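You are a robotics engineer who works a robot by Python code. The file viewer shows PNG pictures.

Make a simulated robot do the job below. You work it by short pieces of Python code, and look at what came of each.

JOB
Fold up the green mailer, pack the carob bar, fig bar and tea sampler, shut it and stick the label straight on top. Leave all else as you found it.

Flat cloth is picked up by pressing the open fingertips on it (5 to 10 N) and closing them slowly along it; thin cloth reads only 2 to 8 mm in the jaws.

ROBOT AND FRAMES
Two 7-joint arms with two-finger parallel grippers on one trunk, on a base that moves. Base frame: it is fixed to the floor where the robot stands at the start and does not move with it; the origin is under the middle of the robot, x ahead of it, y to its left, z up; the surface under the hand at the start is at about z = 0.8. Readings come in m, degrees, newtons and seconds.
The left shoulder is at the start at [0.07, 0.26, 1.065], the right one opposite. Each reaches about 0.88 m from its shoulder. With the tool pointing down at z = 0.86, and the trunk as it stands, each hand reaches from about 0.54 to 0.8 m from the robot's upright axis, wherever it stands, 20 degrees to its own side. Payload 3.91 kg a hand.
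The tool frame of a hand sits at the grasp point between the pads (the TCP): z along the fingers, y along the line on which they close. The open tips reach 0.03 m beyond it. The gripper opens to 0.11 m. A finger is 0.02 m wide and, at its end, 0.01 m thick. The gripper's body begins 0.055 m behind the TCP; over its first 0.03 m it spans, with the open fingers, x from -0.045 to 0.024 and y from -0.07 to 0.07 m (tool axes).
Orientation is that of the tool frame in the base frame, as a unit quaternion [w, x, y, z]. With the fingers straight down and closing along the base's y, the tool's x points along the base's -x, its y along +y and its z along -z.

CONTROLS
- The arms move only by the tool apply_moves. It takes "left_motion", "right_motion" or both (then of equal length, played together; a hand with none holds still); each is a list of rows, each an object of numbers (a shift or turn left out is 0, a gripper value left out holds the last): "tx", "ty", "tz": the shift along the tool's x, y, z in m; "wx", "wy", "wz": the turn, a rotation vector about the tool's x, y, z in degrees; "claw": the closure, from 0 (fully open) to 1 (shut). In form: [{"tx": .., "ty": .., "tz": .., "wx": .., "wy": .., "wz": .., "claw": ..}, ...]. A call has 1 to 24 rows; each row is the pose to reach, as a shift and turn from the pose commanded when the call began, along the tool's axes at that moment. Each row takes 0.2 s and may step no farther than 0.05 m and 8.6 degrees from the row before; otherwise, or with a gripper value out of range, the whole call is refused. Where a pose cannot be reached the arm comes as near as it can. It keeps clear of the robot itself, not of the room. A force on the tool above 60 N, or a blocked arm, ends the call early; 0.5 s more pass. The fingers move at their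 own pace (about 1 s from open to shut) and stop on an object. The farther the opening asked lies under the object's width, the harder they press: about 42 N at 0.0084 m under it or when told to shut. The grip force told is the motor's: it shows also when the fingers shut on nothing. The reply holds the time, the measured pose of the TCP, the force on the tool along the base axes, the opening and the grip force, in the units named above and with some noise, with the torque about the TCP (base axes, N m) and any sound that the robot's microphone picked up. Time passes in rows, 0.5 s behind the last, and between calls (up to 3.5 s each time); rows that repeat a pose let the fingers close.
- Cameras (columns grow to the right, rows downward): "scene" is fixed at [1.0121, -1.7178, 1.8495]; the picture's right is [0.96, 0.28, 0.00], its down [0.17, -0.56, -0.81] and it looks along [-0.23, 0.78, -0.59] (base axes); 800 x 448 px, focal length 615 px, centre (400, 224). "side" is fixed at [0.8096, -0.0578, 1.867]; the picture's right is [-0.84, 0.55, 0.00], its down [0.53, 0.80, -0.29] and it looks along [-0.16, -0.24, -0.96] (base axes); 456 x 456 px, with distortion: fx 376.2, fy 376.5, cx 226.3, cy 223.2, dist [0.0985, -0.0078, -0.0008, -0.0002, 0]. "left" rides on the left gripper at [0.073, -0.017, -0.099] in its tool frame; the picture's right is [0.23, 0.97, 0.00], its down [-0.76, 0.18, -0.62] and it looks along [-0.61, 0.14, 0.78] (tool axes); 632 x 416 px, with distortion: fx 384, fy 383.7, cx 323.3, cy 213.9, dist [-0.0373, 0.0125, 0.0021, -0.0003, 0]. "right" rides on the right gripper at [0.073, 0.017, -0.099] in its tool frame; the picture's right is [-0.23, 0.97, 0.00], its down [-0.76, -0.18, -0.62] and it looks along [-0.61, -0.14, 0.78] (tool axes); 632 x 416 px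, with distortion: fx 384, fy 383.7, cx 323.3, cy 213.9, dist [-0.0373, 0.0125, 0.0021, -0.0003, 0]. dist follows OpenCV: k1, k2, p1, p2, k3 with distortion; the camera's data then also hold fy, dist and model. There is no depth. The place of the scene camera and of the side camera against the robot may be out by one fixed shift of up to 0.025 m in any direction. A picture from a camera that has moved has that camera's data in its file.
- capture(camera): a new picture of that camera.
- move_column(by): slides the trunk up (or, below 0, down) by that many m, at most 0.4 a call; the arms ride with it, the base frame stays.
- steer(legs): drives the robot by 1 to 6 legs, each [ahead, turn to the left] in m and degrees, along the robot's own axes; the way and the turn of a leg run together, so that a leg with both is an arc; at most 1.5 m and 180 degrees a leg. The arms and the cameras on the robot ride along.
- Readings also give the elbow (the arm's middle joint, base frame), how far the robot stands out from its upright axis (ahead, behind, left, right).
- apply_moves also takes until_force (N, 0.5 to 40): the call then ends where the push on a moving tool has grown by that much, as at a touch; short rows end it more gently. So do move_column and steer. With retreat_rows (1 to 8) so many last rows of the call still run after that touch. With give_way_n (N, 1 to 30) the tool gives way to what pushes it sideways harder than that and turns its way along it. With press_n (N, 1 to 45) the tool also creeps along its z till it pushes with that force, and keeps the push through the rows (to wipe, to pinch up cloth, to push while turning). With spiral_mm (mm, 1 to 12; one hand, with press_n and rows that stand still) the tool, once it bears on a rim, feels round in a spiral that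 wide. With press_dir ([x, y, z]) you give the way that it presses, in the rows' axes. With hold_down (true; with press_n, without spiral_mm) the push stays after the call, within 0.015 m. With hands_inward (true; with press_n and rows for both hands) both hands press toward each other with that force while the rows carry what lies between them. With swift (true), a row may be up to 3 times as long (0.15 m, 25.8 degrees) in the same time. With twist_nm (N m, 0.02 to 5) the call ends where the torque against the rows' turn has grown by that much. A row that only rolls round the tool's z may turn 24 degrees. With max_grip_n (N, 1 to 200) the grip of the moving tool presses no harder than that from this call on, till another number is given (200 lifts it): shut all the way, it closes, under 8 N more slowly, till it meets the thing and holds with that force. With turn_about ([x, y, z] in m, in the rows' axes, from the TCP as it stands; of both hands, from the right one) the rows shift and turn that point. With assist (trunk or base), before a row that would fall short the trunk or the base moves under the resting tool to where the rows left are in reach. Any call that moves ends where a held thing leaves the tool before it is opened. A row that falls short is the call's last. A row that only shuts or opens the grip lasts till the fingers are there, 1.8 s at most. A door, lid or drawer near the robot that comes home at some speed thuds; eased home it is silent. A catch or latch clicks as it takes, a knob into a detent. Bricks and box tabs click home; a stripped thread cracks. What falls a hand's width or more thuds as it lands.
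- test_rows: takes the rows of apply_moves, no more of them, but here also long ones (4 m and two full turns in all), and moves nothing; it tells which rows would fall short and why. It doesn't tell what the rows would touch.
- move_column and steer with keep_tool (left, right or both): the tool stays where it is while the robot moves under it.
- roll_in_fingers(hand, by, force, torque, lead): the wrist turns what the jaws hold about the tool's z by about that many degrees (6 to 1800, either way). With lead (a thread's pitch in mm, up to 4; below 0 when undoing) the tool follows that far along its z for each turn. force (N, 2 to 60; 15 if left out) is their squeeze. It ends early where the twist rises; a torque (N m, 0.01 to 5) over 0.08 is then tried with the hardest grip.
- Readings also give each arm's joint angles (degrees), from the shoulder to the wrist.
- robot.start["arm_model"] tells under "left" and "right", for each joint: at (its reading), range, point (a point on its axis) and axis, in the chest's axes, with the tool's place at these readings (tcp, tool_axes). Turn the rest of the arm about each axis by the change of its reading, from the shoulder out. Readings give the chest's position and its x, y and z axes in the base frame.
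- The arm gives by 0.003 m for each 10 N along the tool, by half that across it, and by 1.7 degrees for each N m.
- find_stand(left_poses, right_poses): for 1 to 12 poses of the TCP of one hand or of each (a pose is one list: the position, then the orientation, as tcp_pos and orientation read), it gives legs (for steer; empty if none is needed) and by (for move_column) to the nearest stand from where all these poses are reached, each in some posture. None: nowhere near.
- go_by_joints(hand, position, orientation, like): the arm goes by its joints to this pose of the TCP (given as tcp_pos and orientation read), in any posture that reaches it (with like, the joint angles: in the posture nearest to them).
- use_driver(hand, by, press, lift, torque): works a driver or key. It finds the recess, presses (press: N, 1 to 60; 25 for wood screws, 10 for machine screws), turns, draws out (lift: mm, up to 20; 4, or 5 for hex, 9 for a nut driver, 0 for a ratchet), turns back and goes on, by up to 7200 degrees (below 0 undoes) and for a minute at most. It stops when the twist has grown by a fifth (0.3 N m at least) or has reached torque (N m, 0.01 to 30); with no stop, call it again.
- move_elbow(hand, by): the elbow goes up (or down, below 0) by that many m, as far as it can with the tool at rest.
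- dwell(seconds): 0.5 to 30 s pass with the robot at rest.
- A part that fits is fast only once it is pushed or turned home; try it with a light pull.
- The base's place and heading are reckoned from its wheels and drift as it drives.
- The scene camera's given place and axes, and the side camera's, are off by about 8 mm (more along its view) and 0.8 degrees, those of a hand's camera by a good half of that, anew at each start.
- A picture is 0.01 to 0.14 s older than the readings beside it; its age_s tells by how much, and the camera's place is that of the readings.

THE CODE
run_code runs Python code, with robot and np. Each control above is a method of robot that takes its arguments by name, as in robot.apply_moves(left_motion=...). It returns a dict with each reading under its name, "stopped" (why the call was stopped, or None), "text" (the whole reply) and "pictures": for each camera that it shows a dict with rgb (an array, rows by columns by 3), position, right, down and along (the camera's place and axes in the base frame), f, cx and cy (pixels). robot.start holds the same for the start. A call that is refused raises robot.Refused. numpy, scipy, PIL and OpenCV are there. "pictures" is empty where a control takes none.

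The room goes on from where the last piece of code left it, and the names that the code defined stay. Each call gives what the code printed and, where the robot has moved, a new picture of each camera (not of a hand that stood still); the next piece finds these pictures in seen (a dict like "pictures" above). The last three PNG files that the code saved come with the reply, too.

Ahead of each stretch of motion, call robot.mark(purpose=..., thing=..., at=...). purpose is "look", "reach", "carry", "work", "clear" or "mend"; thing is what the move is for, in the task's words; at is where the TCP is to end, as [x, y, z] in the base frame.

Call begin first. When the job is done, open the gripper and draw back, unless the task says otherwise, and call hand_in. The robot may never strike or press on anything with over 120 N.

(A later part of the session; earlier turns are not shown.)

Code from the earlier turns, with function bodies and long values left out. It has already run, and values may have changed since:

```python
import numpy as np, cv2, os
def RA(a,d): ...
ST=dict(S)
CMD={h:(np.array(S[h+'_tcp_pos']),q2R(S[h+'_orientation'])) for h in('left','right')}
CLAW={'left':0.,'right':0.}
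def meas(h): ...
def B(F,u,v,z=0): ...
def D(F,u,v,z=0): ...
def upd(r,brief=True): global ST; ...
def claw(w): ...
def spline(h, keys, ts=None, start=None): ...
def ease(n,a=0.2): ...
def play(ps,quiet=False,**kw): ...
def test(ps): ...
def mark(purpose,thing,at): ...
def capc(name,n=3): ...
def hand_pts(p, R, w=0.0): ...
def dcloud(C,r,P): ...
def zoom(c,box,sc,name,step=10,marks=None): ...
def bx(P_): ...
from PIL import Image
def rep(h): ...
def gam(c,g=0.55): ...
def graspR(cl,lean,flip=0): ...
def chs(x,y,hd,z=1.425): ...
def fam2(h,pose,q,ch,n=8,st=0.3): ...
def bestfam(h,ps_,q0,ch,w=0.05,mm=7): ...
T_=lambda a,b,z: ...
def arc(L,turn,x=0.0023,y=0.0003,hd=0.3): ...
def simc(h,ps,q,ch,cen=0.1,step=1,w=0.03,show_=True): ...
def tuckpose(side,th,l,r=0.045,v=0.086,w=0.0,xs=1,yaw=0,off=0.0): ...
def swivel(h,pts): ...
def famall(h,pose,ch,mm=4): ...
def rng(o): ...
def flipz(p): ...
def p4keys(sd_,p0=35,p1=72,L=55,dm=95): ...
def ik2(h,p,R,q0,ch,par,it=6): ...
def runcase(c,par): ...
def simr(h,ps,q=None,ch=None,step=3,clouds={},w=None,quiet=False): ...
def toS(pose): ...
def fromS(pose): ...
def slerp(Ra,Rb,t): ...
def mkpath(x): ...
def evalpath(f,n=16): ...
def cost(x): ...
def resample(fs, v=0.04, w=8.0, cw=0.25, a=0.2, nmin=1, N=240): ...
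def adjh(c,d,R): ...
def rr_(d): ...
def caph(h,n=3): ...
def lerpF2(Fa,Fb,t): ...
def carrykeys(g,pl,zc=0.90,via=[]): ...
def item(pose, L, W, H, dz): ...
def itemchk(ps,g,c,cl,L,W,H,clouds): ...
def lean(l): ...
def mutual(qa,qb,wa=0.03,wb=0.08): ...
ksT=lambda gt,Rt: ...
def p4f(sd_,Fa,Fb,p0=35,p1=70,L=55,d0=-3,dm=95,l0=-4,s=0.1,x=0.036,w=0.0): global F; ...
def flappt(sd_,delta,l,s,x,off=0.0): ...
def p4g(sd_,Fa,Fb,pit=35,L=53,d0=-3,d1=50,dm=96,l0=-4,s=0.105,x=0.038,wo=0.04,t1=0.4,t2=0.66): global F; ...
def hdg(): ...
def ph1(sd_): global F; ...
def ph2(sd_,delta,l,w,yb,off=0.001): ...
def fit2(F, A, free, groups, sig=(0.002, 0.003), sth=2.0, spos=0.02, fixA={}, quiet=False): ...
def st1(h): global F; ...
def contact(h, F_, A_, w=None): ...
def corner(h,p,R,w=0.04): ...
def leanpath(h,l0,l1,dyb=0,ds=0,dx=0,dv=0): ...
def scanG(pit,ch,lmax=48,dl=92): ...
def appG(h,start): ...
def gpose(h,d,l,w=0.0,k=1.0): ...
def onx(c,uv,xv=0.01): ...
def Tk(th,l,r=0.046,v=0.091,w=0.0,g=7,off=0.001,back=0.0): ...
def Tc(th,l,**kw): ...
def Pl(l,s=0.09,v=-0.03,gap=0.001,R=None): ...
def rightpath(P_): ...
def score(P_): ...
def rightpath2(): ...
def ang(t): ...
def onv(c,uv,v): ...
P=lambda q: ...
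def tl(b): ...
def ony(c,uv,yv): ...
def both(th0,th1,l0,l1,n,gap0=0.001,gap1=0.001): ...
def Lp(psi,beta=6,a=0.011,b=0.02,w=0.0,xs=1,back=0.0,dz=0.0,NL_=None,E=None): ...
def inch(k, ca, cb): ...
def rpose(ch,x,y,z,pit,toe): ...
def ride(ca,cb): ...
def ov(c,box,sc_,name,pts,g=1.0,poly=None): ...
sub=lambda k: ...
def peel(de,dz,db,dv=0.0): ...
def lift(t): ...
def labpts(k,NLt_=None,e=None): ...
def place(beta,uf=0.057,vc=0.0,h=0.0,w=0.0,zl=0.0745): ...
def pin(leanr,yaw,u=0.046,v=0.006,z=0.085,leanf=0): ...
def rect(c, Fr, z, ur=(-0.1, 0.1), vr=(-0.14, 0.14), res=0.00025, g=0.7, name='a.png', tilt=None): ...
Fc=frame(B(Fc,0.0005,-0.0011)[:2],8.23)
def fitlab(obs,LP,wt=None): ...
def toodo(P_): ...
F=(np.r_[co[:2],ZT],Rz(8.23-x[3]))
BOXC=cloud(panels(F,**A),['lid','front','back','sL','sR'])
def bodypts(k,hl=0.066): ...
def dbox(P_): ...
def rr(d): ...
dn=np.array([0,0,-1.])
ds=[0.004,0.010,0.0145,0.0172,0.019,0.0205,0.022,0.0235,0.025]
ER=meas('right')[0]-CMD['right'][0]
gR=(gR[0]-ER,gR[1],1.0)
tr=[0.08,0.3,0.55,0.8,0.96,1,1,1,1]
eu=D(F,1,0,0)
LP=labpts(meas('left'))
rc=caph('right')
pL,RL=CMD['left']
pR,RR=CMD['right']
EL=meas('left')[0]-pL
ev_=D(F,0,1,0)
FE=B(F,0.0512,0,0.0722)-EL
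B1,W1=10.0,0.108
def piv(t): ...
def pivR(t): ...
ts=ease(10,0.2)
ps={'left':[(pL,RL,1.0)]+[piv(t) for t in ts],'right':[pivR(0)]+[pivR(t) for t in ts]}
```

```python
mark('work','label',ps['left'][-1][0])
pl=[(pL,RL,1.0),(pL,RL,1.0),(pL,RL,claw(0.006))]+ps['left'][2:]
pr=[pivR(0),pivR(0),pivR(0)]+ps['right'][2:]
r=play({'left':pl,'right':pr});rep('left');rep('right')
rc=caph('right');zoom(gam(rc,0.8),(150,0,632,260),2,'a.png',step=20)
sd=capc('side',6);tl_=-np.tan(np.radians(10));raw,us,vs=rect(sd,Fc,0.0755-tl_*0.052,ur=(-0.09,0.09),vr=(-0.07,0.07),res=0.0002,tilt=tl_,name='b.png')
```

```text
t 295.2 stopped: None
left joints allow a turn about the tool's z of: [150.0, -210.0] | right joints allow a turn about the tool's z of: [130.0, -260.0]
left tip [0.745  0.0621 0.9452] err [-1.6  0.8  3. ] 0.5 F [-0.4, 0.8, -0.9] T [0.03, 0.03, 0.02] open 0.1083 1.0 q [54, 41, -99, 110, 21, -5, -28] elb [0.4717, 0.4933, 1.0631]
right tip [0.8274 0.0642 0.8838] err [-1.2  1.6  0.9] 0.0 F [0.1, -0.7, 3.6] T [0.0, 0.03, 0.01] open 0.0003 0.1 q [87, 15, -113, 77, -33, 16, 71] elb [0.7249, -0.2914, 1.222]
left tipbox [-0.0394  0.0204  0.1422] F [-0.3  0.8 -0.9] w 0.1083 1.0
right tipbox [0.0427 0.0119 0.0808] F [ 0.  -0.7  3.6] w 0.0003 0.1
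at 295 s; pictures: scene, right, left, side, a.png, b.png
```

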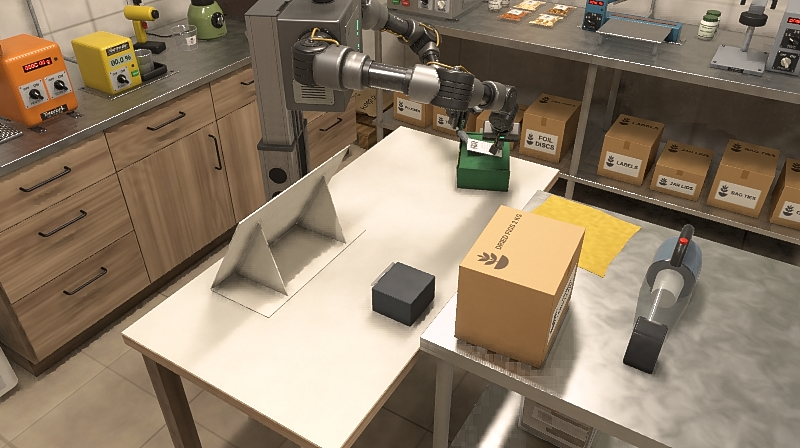

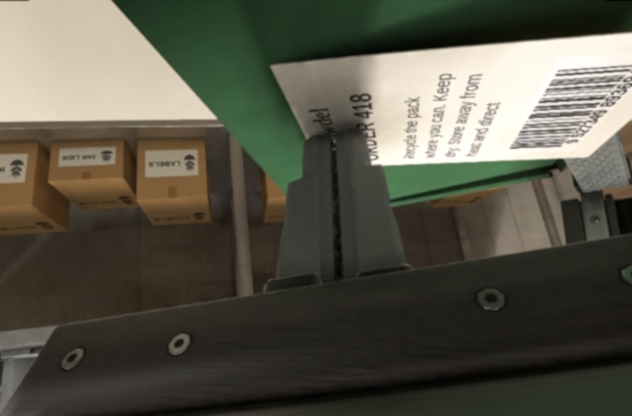

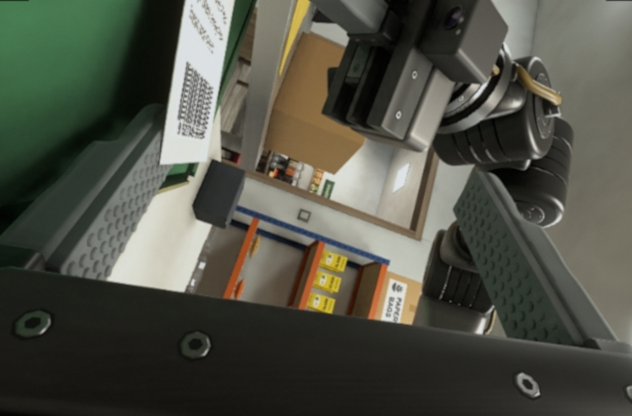

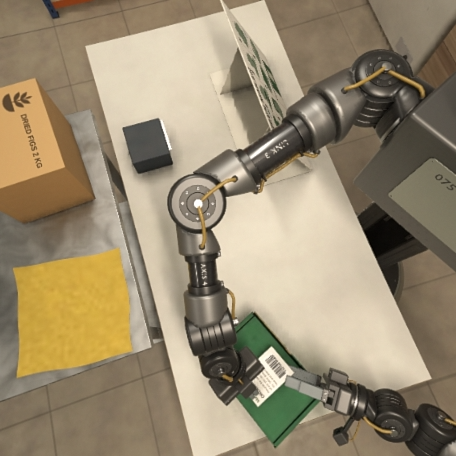

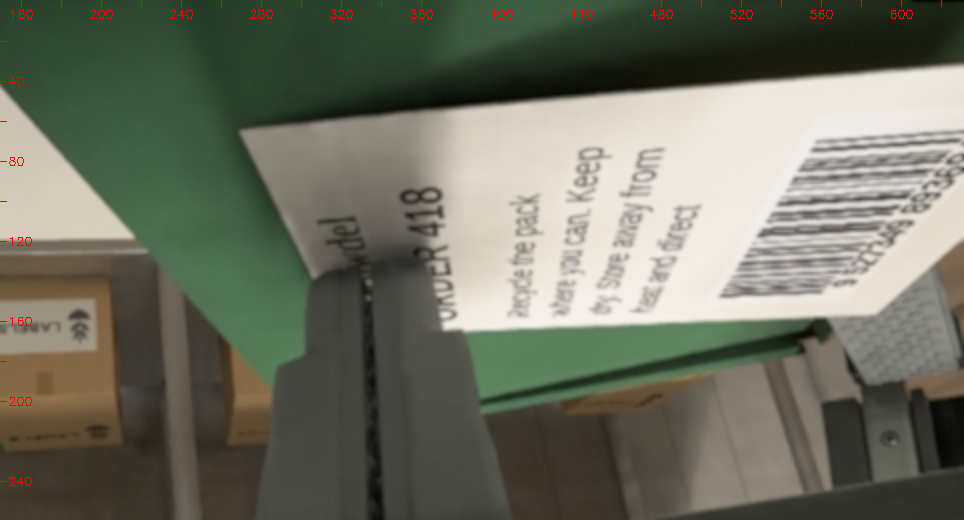

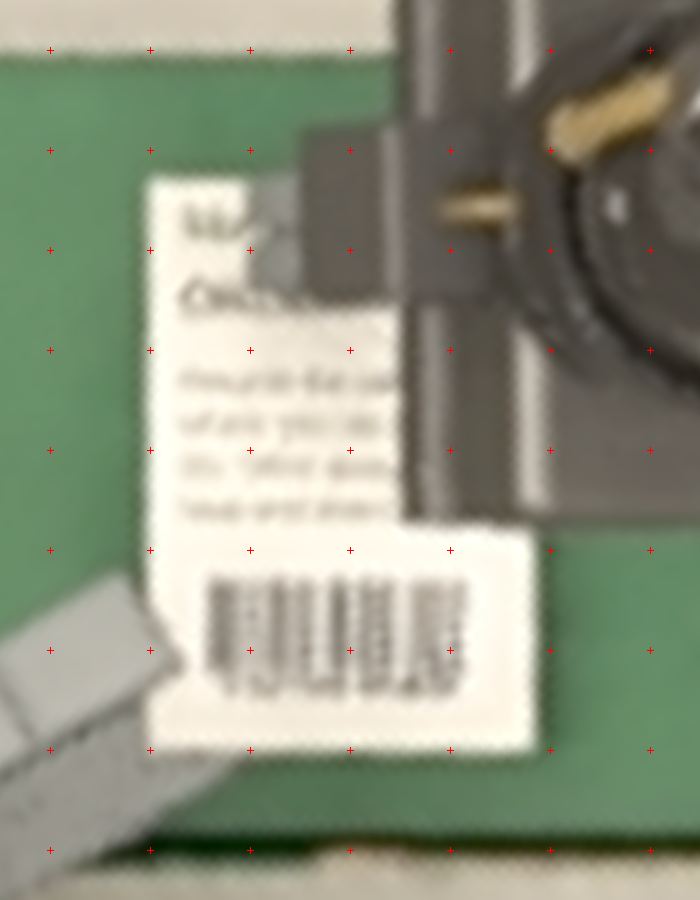

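```python
pL,RL=CMD['left'];pR,RR=CMD['right']
offs=[(-0.004,0,-0.001),(-0.010,0,-0.0025),(-0.016,0,-0.004),(-0.022,0,-0.005),(-0.029,0,-0.005),(-0.040,0.003,-0.002),(-0.056,0.014,0.012),(-0.070,0.032,0.034),(-0.078,0.046,0.052),(-0.080,0.050,0.058)]
pl=[(pL+D(F,*o_),RL,CLAW['left']) for o_ in offs]
pr=[(pR+dn*d,RR,1.0) for d in(0.0,0.0002,0.0005,0.0015,0.003,0.0035,0.0035,0.0035,0.0035,0.0035)]
simr('left',pl,quiet=True);EL=meas('left')[0]-pL
print([round(dbox(bodypts((a[0]+EL+np.array([0,0,0.003]),a[1]),0.066)),4) for a in pl])
mark('clear','label',pl[-1][0])
r=play({'left':pl,'right':pr});rep('left');rep('right');print([l for l in r['text'].split('\n') if not l.startswith(('left','right','chest','trunk','robot','stands','clock'))])
rc=caph('right');zoom(gam(rc,0.8),(150,0,632,260),2,'a.png',step=20)
sd=capc('side',6);raw,us,vs=rect(sd,Fc,0.0745,ur=(-0.1,0.1),vr=(-0.14,0.14),res=0.00025,name='b.png')
```

```text
left min {'card': 0.486, 'table': 0.067, 'err': 0.0}
[0.0063, 0.0048, 0.0057, 0.0109, 0.0178, 0.0291, 0.0486, 0.0727, 0.0929, 0.0994]
t 298.3 stopped: None
left joints allow a turn about the tool's z of: [130.0, -200.0] | right joints allow a turn about the tool's z of: [130.0, -260.0]
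left tip [0.6606 0.1001 1.0048] err [-0.2 -0.5  4.6] 0.5 F [-0.2, 0.7, 0.8] T [-0.01, -0.01, 0.0] open 0.1082 0.1 q [55, 54, -102, 131, 22, -11, -33] elb [0.4138, 0.5515, 1.1018]
right tip [0.8273 0.0631 0.8815] err [-1.3  0.5  2.1] 0.2 F [-0.4, -1.4, 5.1] T [-0.06, 0.0, 0.01] open 0.0003 0.0 q [87, 15, -113, 77, -33, 16, 71] elb [0.7269, -0.2934, 1.2206]
left tipbox [-0.1182  0.069   0.2018] F [-0.1  0.7  0.8] w 0.1082 0.1
right tipbox [0.0424 0.0108 0.0785] F [-0.6 -1.3  5.1] w 0.0003 0.0
[]
at 298 s; pictures: scene, right, left, side, a.png, b.png
```

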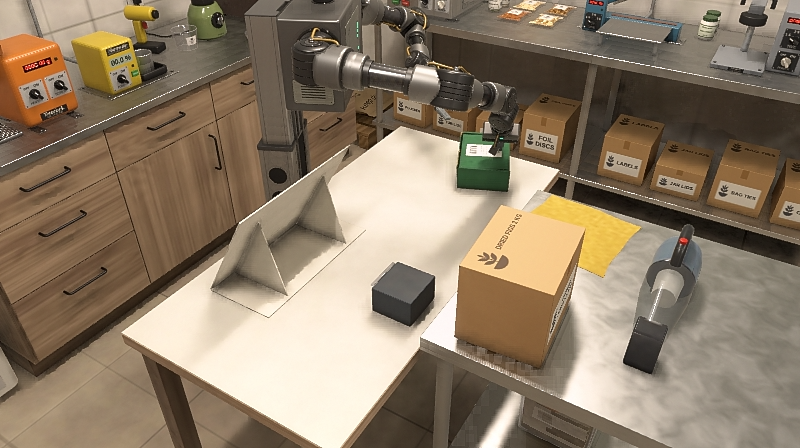

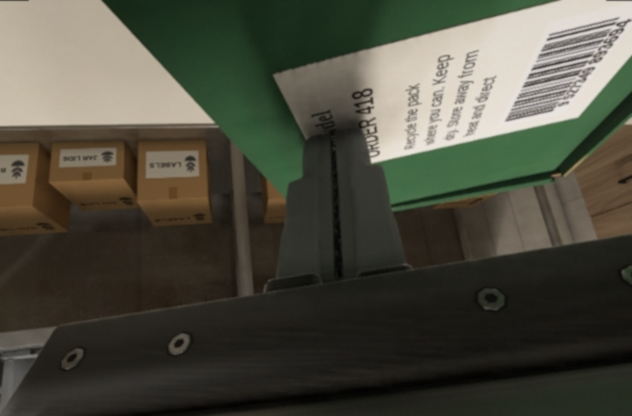

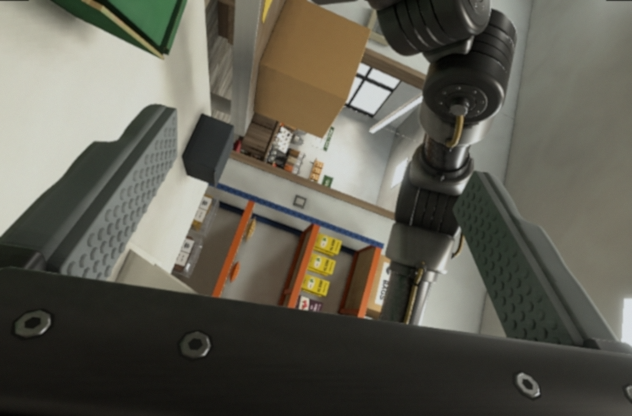

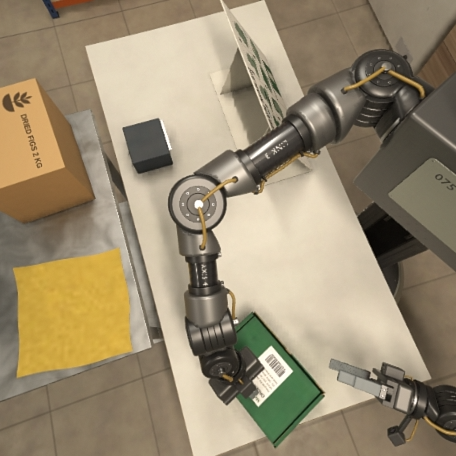

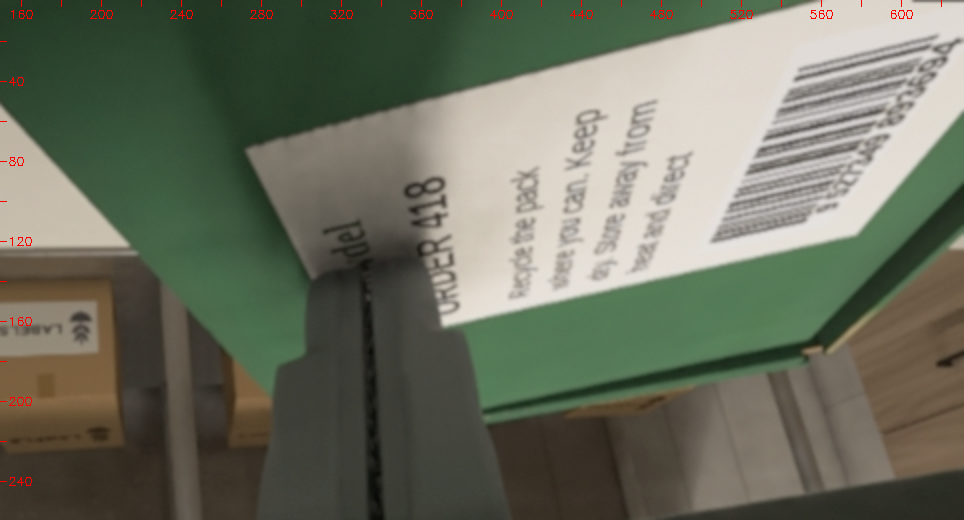

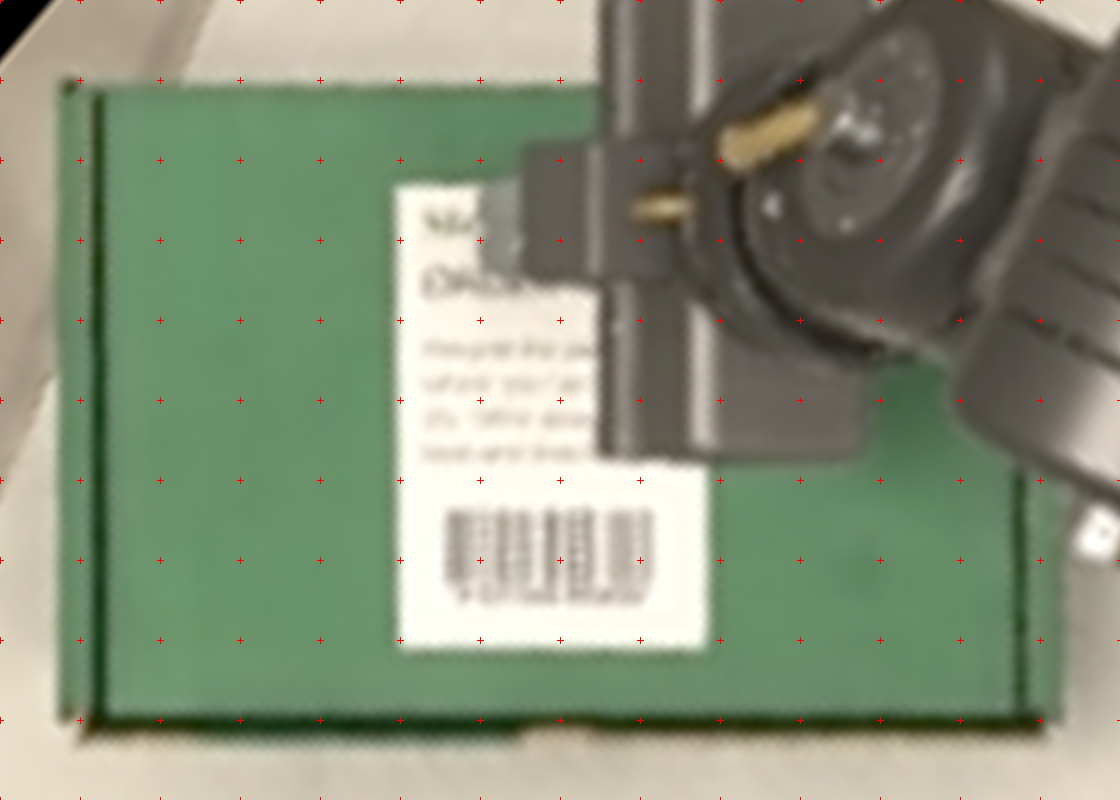

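```python
pR,RR=CMD['right'];z0=0.0026
def at(du,dv,dz): return (pR+D(F,du,dv,dz),RR,1.0)
mark('work','label',at(-0.046,-0.003,-z0-0.0014)[0])
rows=[at(0,0,-z0*0.6),at(0,0,-z0),at(0,0,-z0),at(0,0,-z0),at(0,0,0.004),at(-0.006,0,0.010),at(-0.024,-0.0015,0.012),at(-0.042,-0.003,0.008),at(-0.046,-0.003,0.002),at(-0.046,-0.003,-0.002),at(-0.046,-0.003,-z0-0.0014),at(-0.046,-0.003,-z0-0.0014)]
r=play({'right':rows});rep('right');print([l for l in r['text'].split('\n') if not l.startswith(('left','right','chest','trunk','robot','stands','clock'))])
rc=caph('right');zoom(gam(rc,0.8),(0,0,632,260),2,'a.png',step=20)
```

```text
t 300.8 stopped: None
right joints allow a turn about the tool's z of: [110.0, -260.0]
left tip [0.6603 0.1002 1.005 ] err [-0.5 -0.4  4.8] 0.5 F [-0.5, -0.5, 0.8] T [-0.01, 0.01, -0.03] open 0.1082 0.0 q [55, 54, -102, 131, 22, -11, -33] elb [0.4138, 0.5515, 1.1018]
right tip [0.7813 0.0538 0.8799] err [-2.1  0.   4.5] 0.3 F [0.0, -1.1, 9.3] T [0.02, -0.01, -0.03] open 0.0006 0.1 q [86, 19, -111, 89, -34, 8, 73] elb [0.7249, -0.3211, 1.2143]
right tipbox [-0.0044  0.0075  0.0769] F [-0.1 -1.1  9.3] w 0.0006 0.1
[]
at 301 s; pictures: scene, right, side, a.png
```

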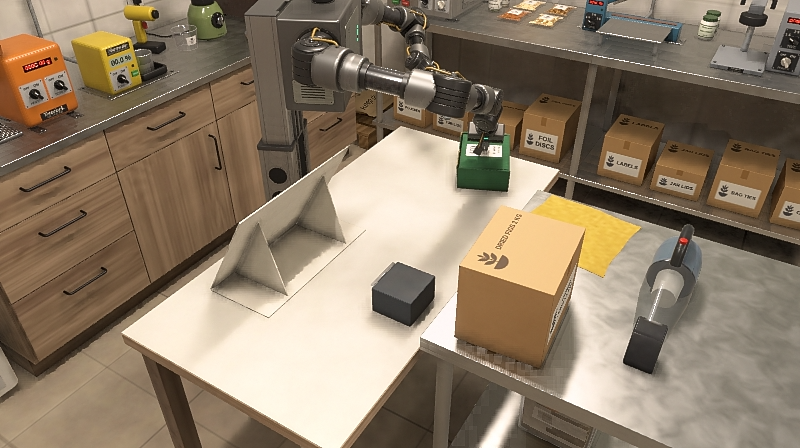

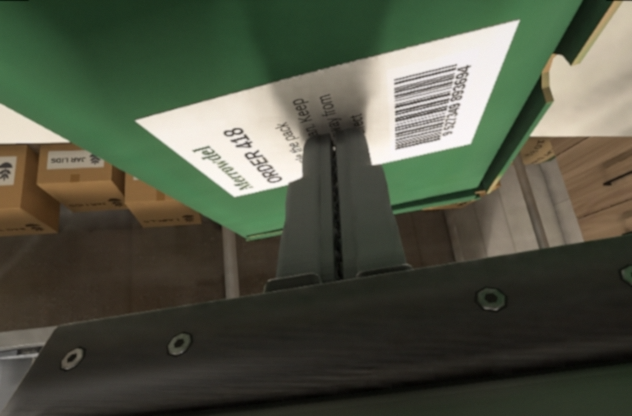

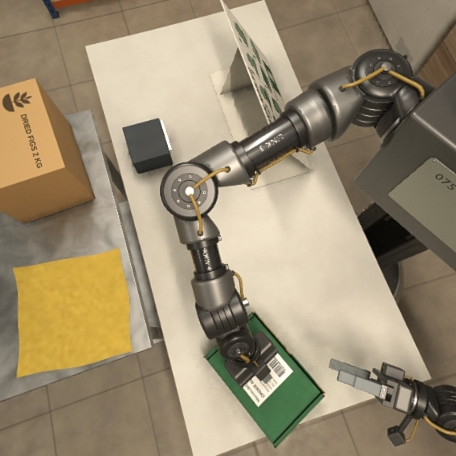

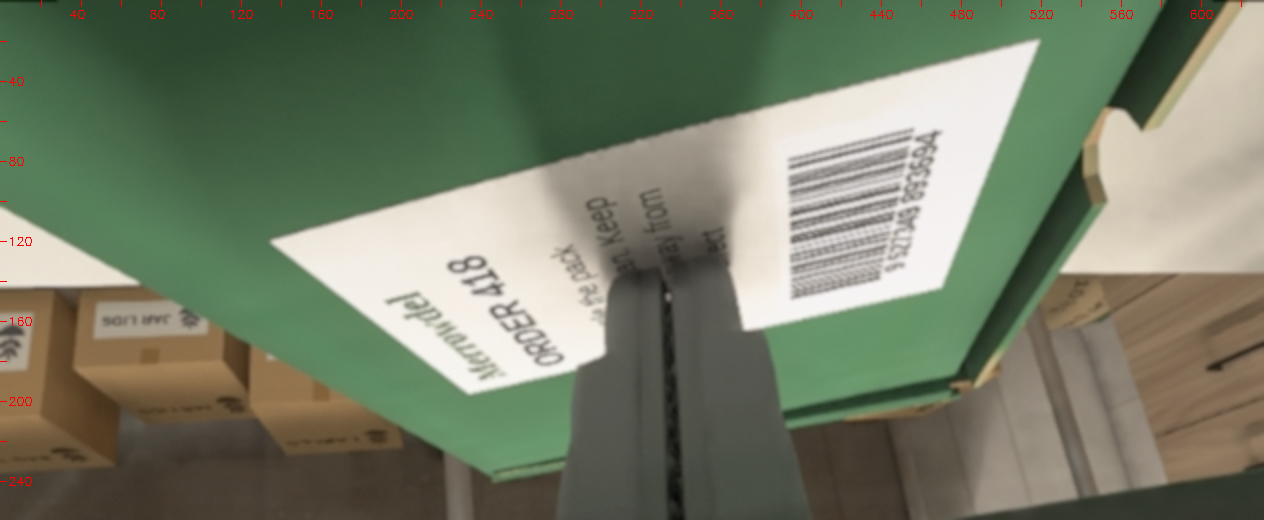

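```python
pR,RR=CMD['right']
rows=[at(0,0,-0.0017),at(0,0,-0.0017),at(0,0,-0.0017),at(0,0,0.006),at(-0.006,0,0.012),at(-0.023,0,0.014),at(-0.039,0,0.010),at(-0.043,0,0.004),at(-0.043,0,-0.0005),at(-0.043,0,-0.003),at(-0.043,0,-0.003),at(-0.043,0,-0.003)]
qr=simr('right',rows,quiet=True);print(min(mutual([np.array(ST['left_joint angles'])]*len(qr),qr,0.108,0.0)))
mark('work','label',rows[-1][0])
r=play({'right':rows});rep('right');print([l for l in r['text'].split('\n') if not l.startswith(('left','right','chest','trunk','robot','stands','clock'))])
rc=caph('right');zoom(gam(rc,0.8),(0,0,632,280),2,'a.png',step=20)
```

```text
right min {'card': 0.112, 'table': 0.07, 'err': 0.0}
0.101
t 303.3 stopped: None
right joints allow a turn about the tool's z of: [110.0, -260.0]
left tip [0.6601 0.1001 1.0048] err [-0.7 -0.5  4.6] 0.5 F [1.2, 0.8, -0.2] T [0.0, -0.02, -0.02] open 0.1082 0.0 q [54, 54, -102, 131, 22, -10, -33] elb [0.414, 0.5455, 1.1055]
right tip [0.739  0.0483 0.8774] err [-1.8 -0.   4.9] 0.4 F [0.3, -1.3, 12.4] T [0.06, 0.03, 0.01] open 0.0003 0.0 q [85, 21, -111, 98, -33, 0, 76] elb [0.722, -0.3333, 1.2096]
right tipbox [-0.0471  0.0075  0.0744] F [ 0.1 -1.3 12.4] w 0.0003 0.0
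[]
at 303 s; pictures: scene, right, side, a.png
```

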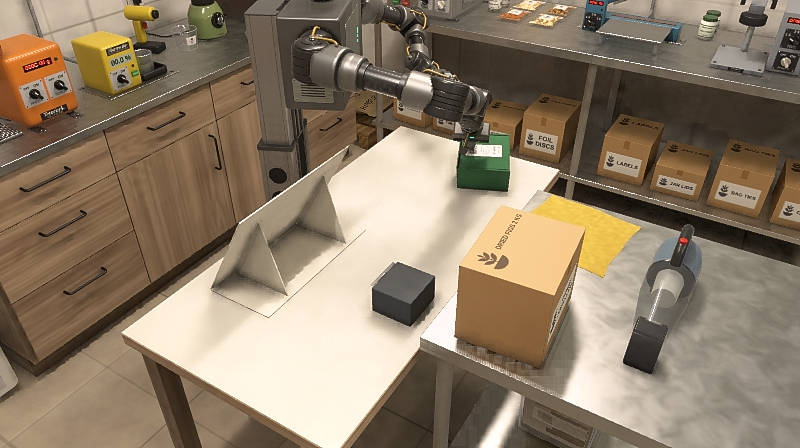

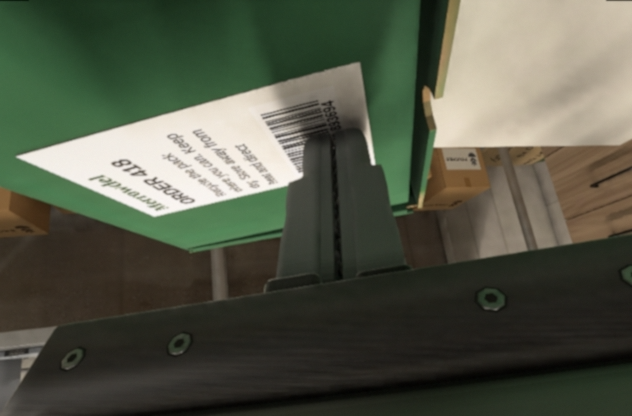

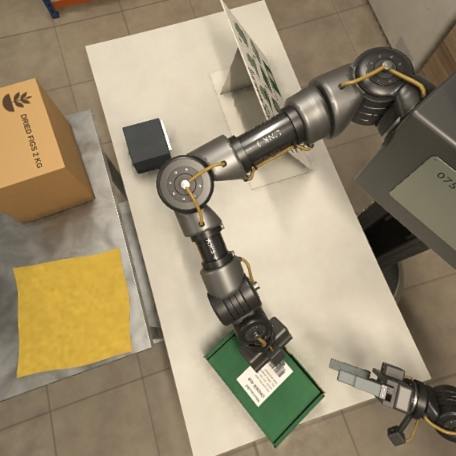

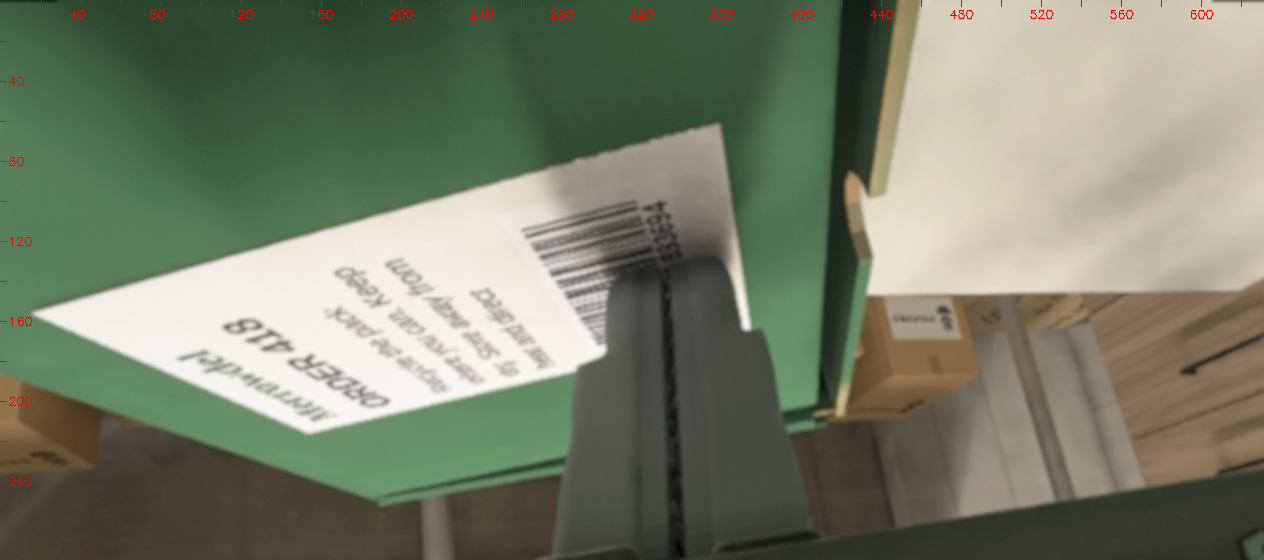

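```python
pR,RR=CMD['right'];pL,RL=CMD['left']
fr=spline('right',[(pR+D(F,0,-0.004,0.028),RR,1.0),(pR+D(F,-0.01,-0.11,0.17),RR,claw(0.09))])
fl=spline('left',[(pL+D(F,0.0,0.03,0.07),RL,CLAW['left'])])
ps=resample({'right':fr,'left':fl},v=0.035)
qr=simr('right',ps['right'],quiet=True,clouds={'box':BOXC});ql=simr('left',ps['left'],quiet=True,clouds={'box':BOXC});print(min(mutual(ql,qr,0.108,0.09)))
t_=test(ps)
if 'every row' in t_['text']:
    mark('clear','label',ps['right'][-1][0])
    r=play(ps)
    r=upd(robot.dwell(seconds=2.0));print(r['text'][:60],ST['right_opening'],ST['left_opening'])
    sd=capc('side',6);sc=capc('scene',6);rc=caph('right');lc=caph('left')
    raw,us,vs=rect(sd,Fc,0.0745,name='a.png');zoom(gam(sc,0.7),(445,115,520,195),11,'b.png',step=10)
```

```text
right min {'card': 0.128, 'table': 0.083, 'box': 0.01, 'err': 0.0}
left min {'card': 0.501, 'table': 0.135, 'box': 0.078, 'err': 0.0}
0.084
every row is in reach
t 305.4 stopped: None
left joints allow a turn about the tool's z of: [140.0, -190.0] | right joints allow a turn about the tool's z of: [90.0, -260.0]
left tip [0.655  0.1288 1.0745] err [-1.9 -1.5  4.4] 0.6 F [-0.1, 0.6, 0.2] T [0.03, -0.03, 0.01] open 0.1082 0.1 q [62, 62, -98, 138, 15, -12, -24] elb [0.392, 0.5774, 1.1549]
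right tip [ 0.7444 -0.0633  1.0423] err [-0.8 -1.3 -0.1] 0.5 F [0.0, -0.3, 0.1] T [0.0, -0.01, -0.02] open 0.0897 0.1 q [105, 40, -106, 115, -44, 14, 83] elb [0.6808, -0.4556, 1.3224]
clock: 307.4
left_tcp_pos: [0.637, 0.1524, 1.0772]
left_orie 0.0897 0.1082
at 307 s; pictures: scene, right, left, side, a.png, b.png
```

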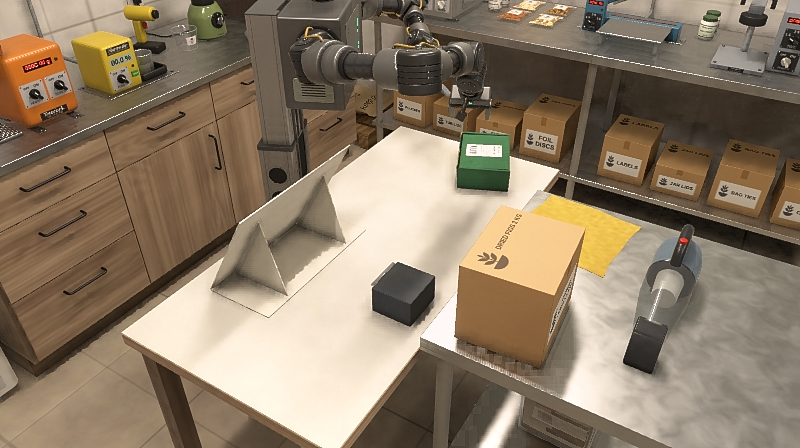

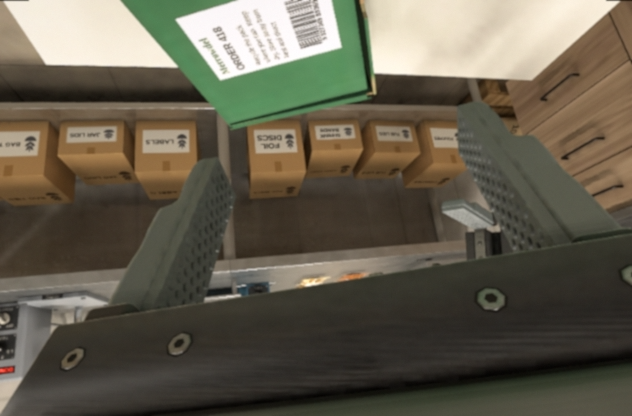

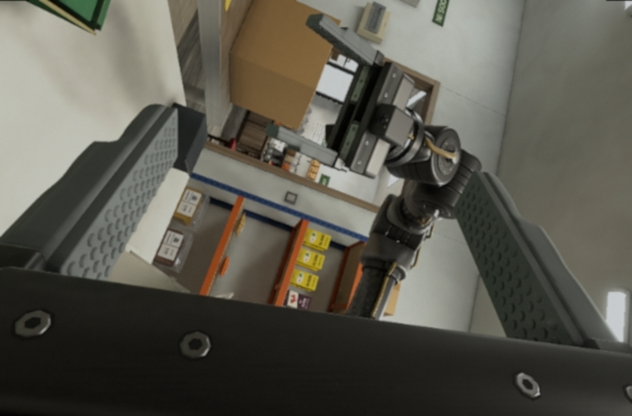

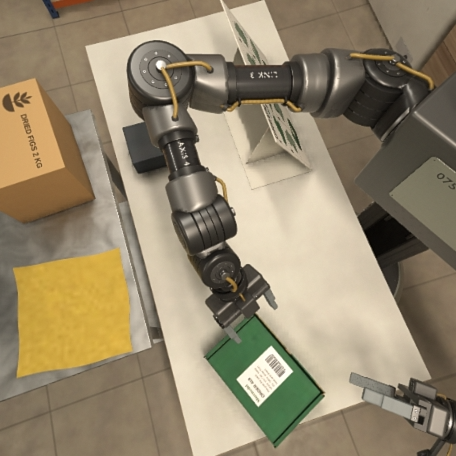

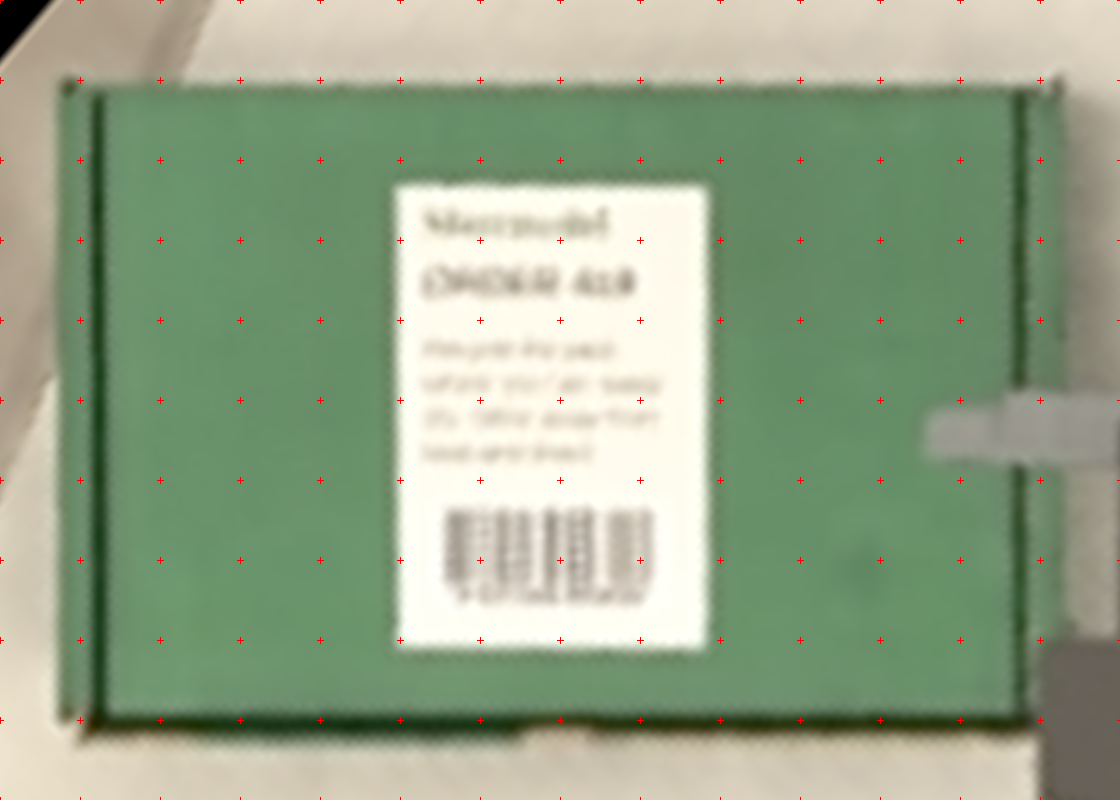

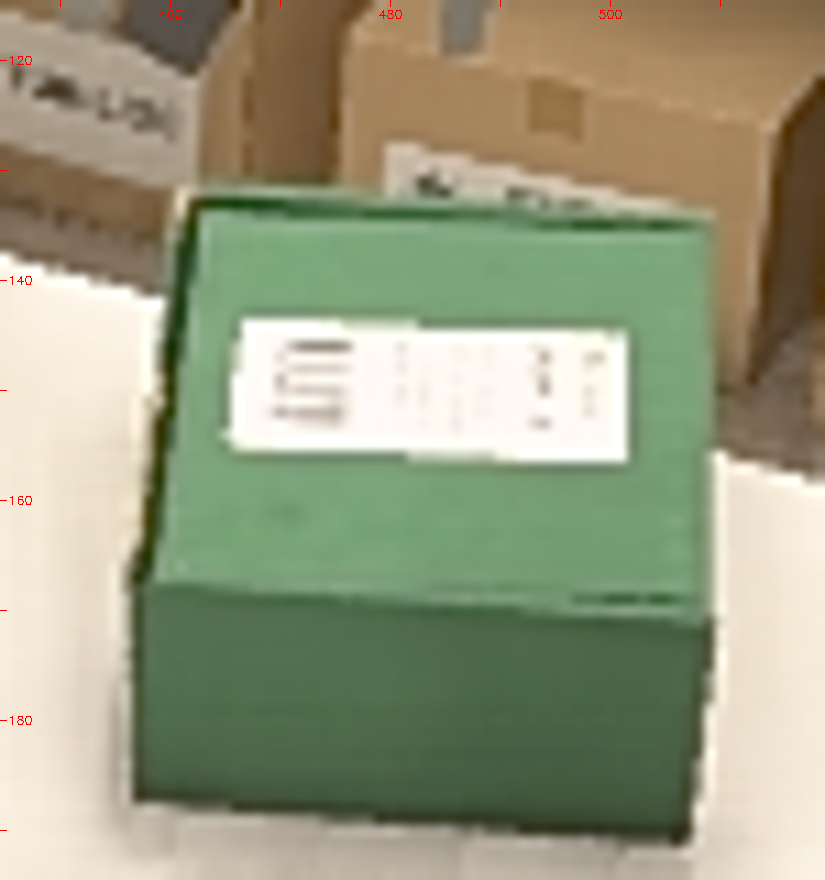

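```python
s0=robot.start['pictures']
a=np.concatenate([s0['scene']['rgb'],sc['rgb']],0);Image.fromarray(a).save('a.png')
b=np.concatenate([s0['side']['rgb'],sd['rgb']],1);Image.fromarray(cv2.resize(b,None,fx=1.4,fy=1.4)).save('b.png')
g_=raw.astype(float)[...,2]
def edge(rows,x0,x1):
    return np.array([x0+np.sum(np.arange(x1-x0-1)*np.abs(np.diff(g_[y,x0:x1]))**2)/np.sum(np.abs(np.diff(g_[y,x0:x1]))**2) for y in rows])
ys=np.arange(210,630);print('label edges, deg',[round(float(np.degrees(np.arctan(np.polyfit(ys,edge(ys,*x_),1)[0]))),2) for x_ in((380,412),(692,724))])
```

```text
label edges, deg [0.27, -0.03]
at 307 s; pictures: a.png, b.png
```

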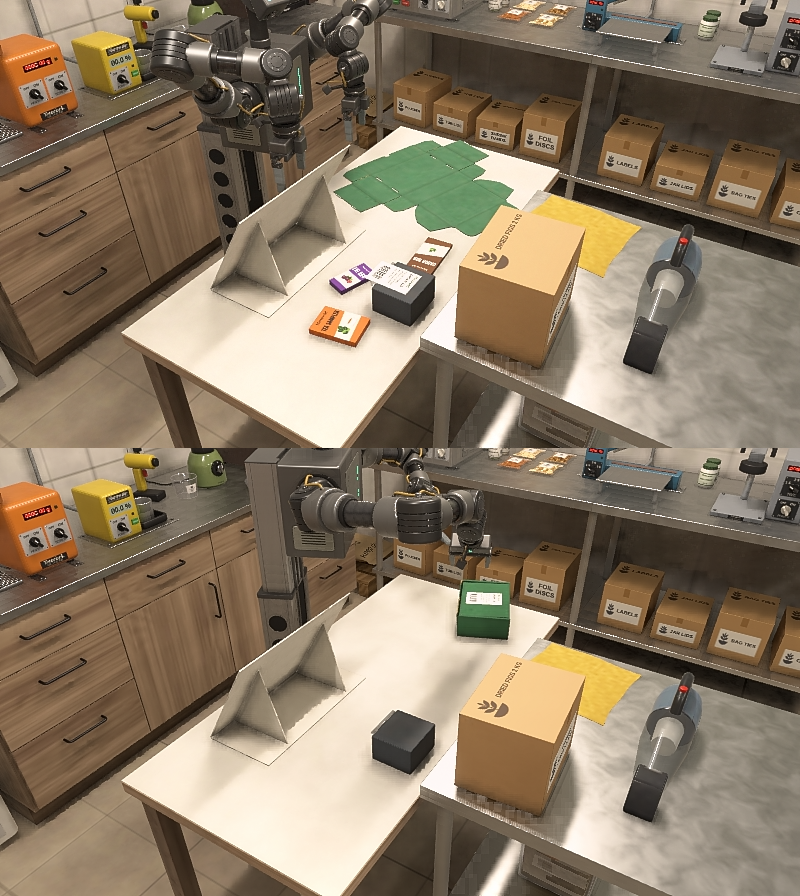

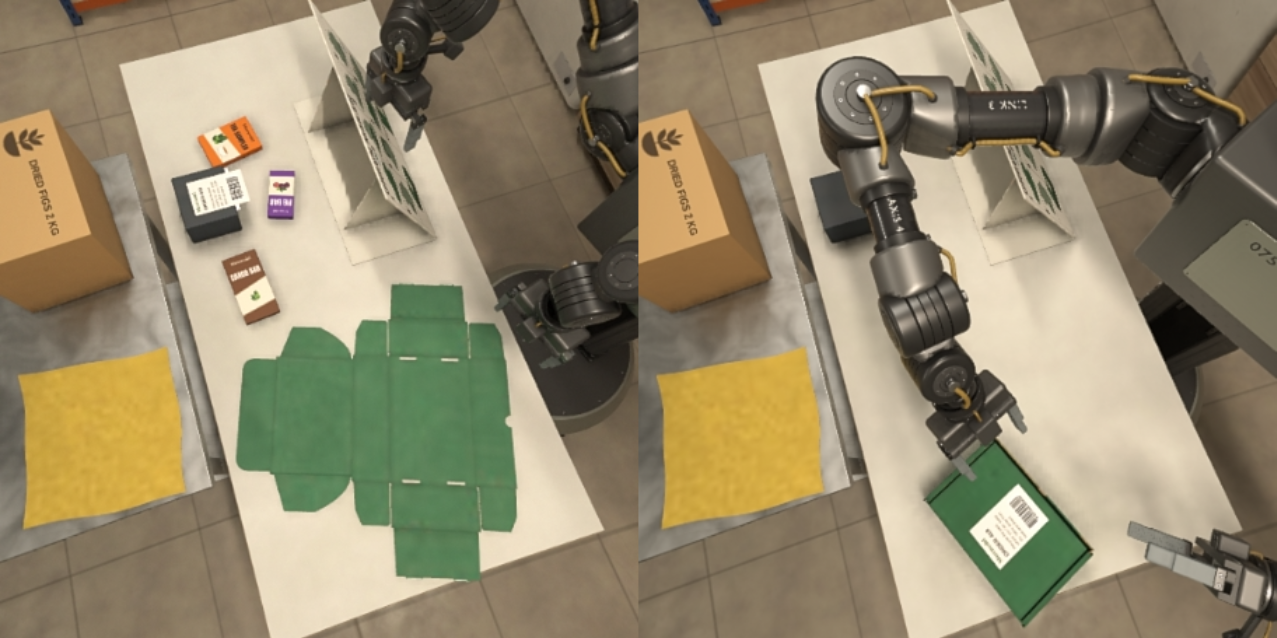

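Request:
hand_in()

```text
Handed in.
```

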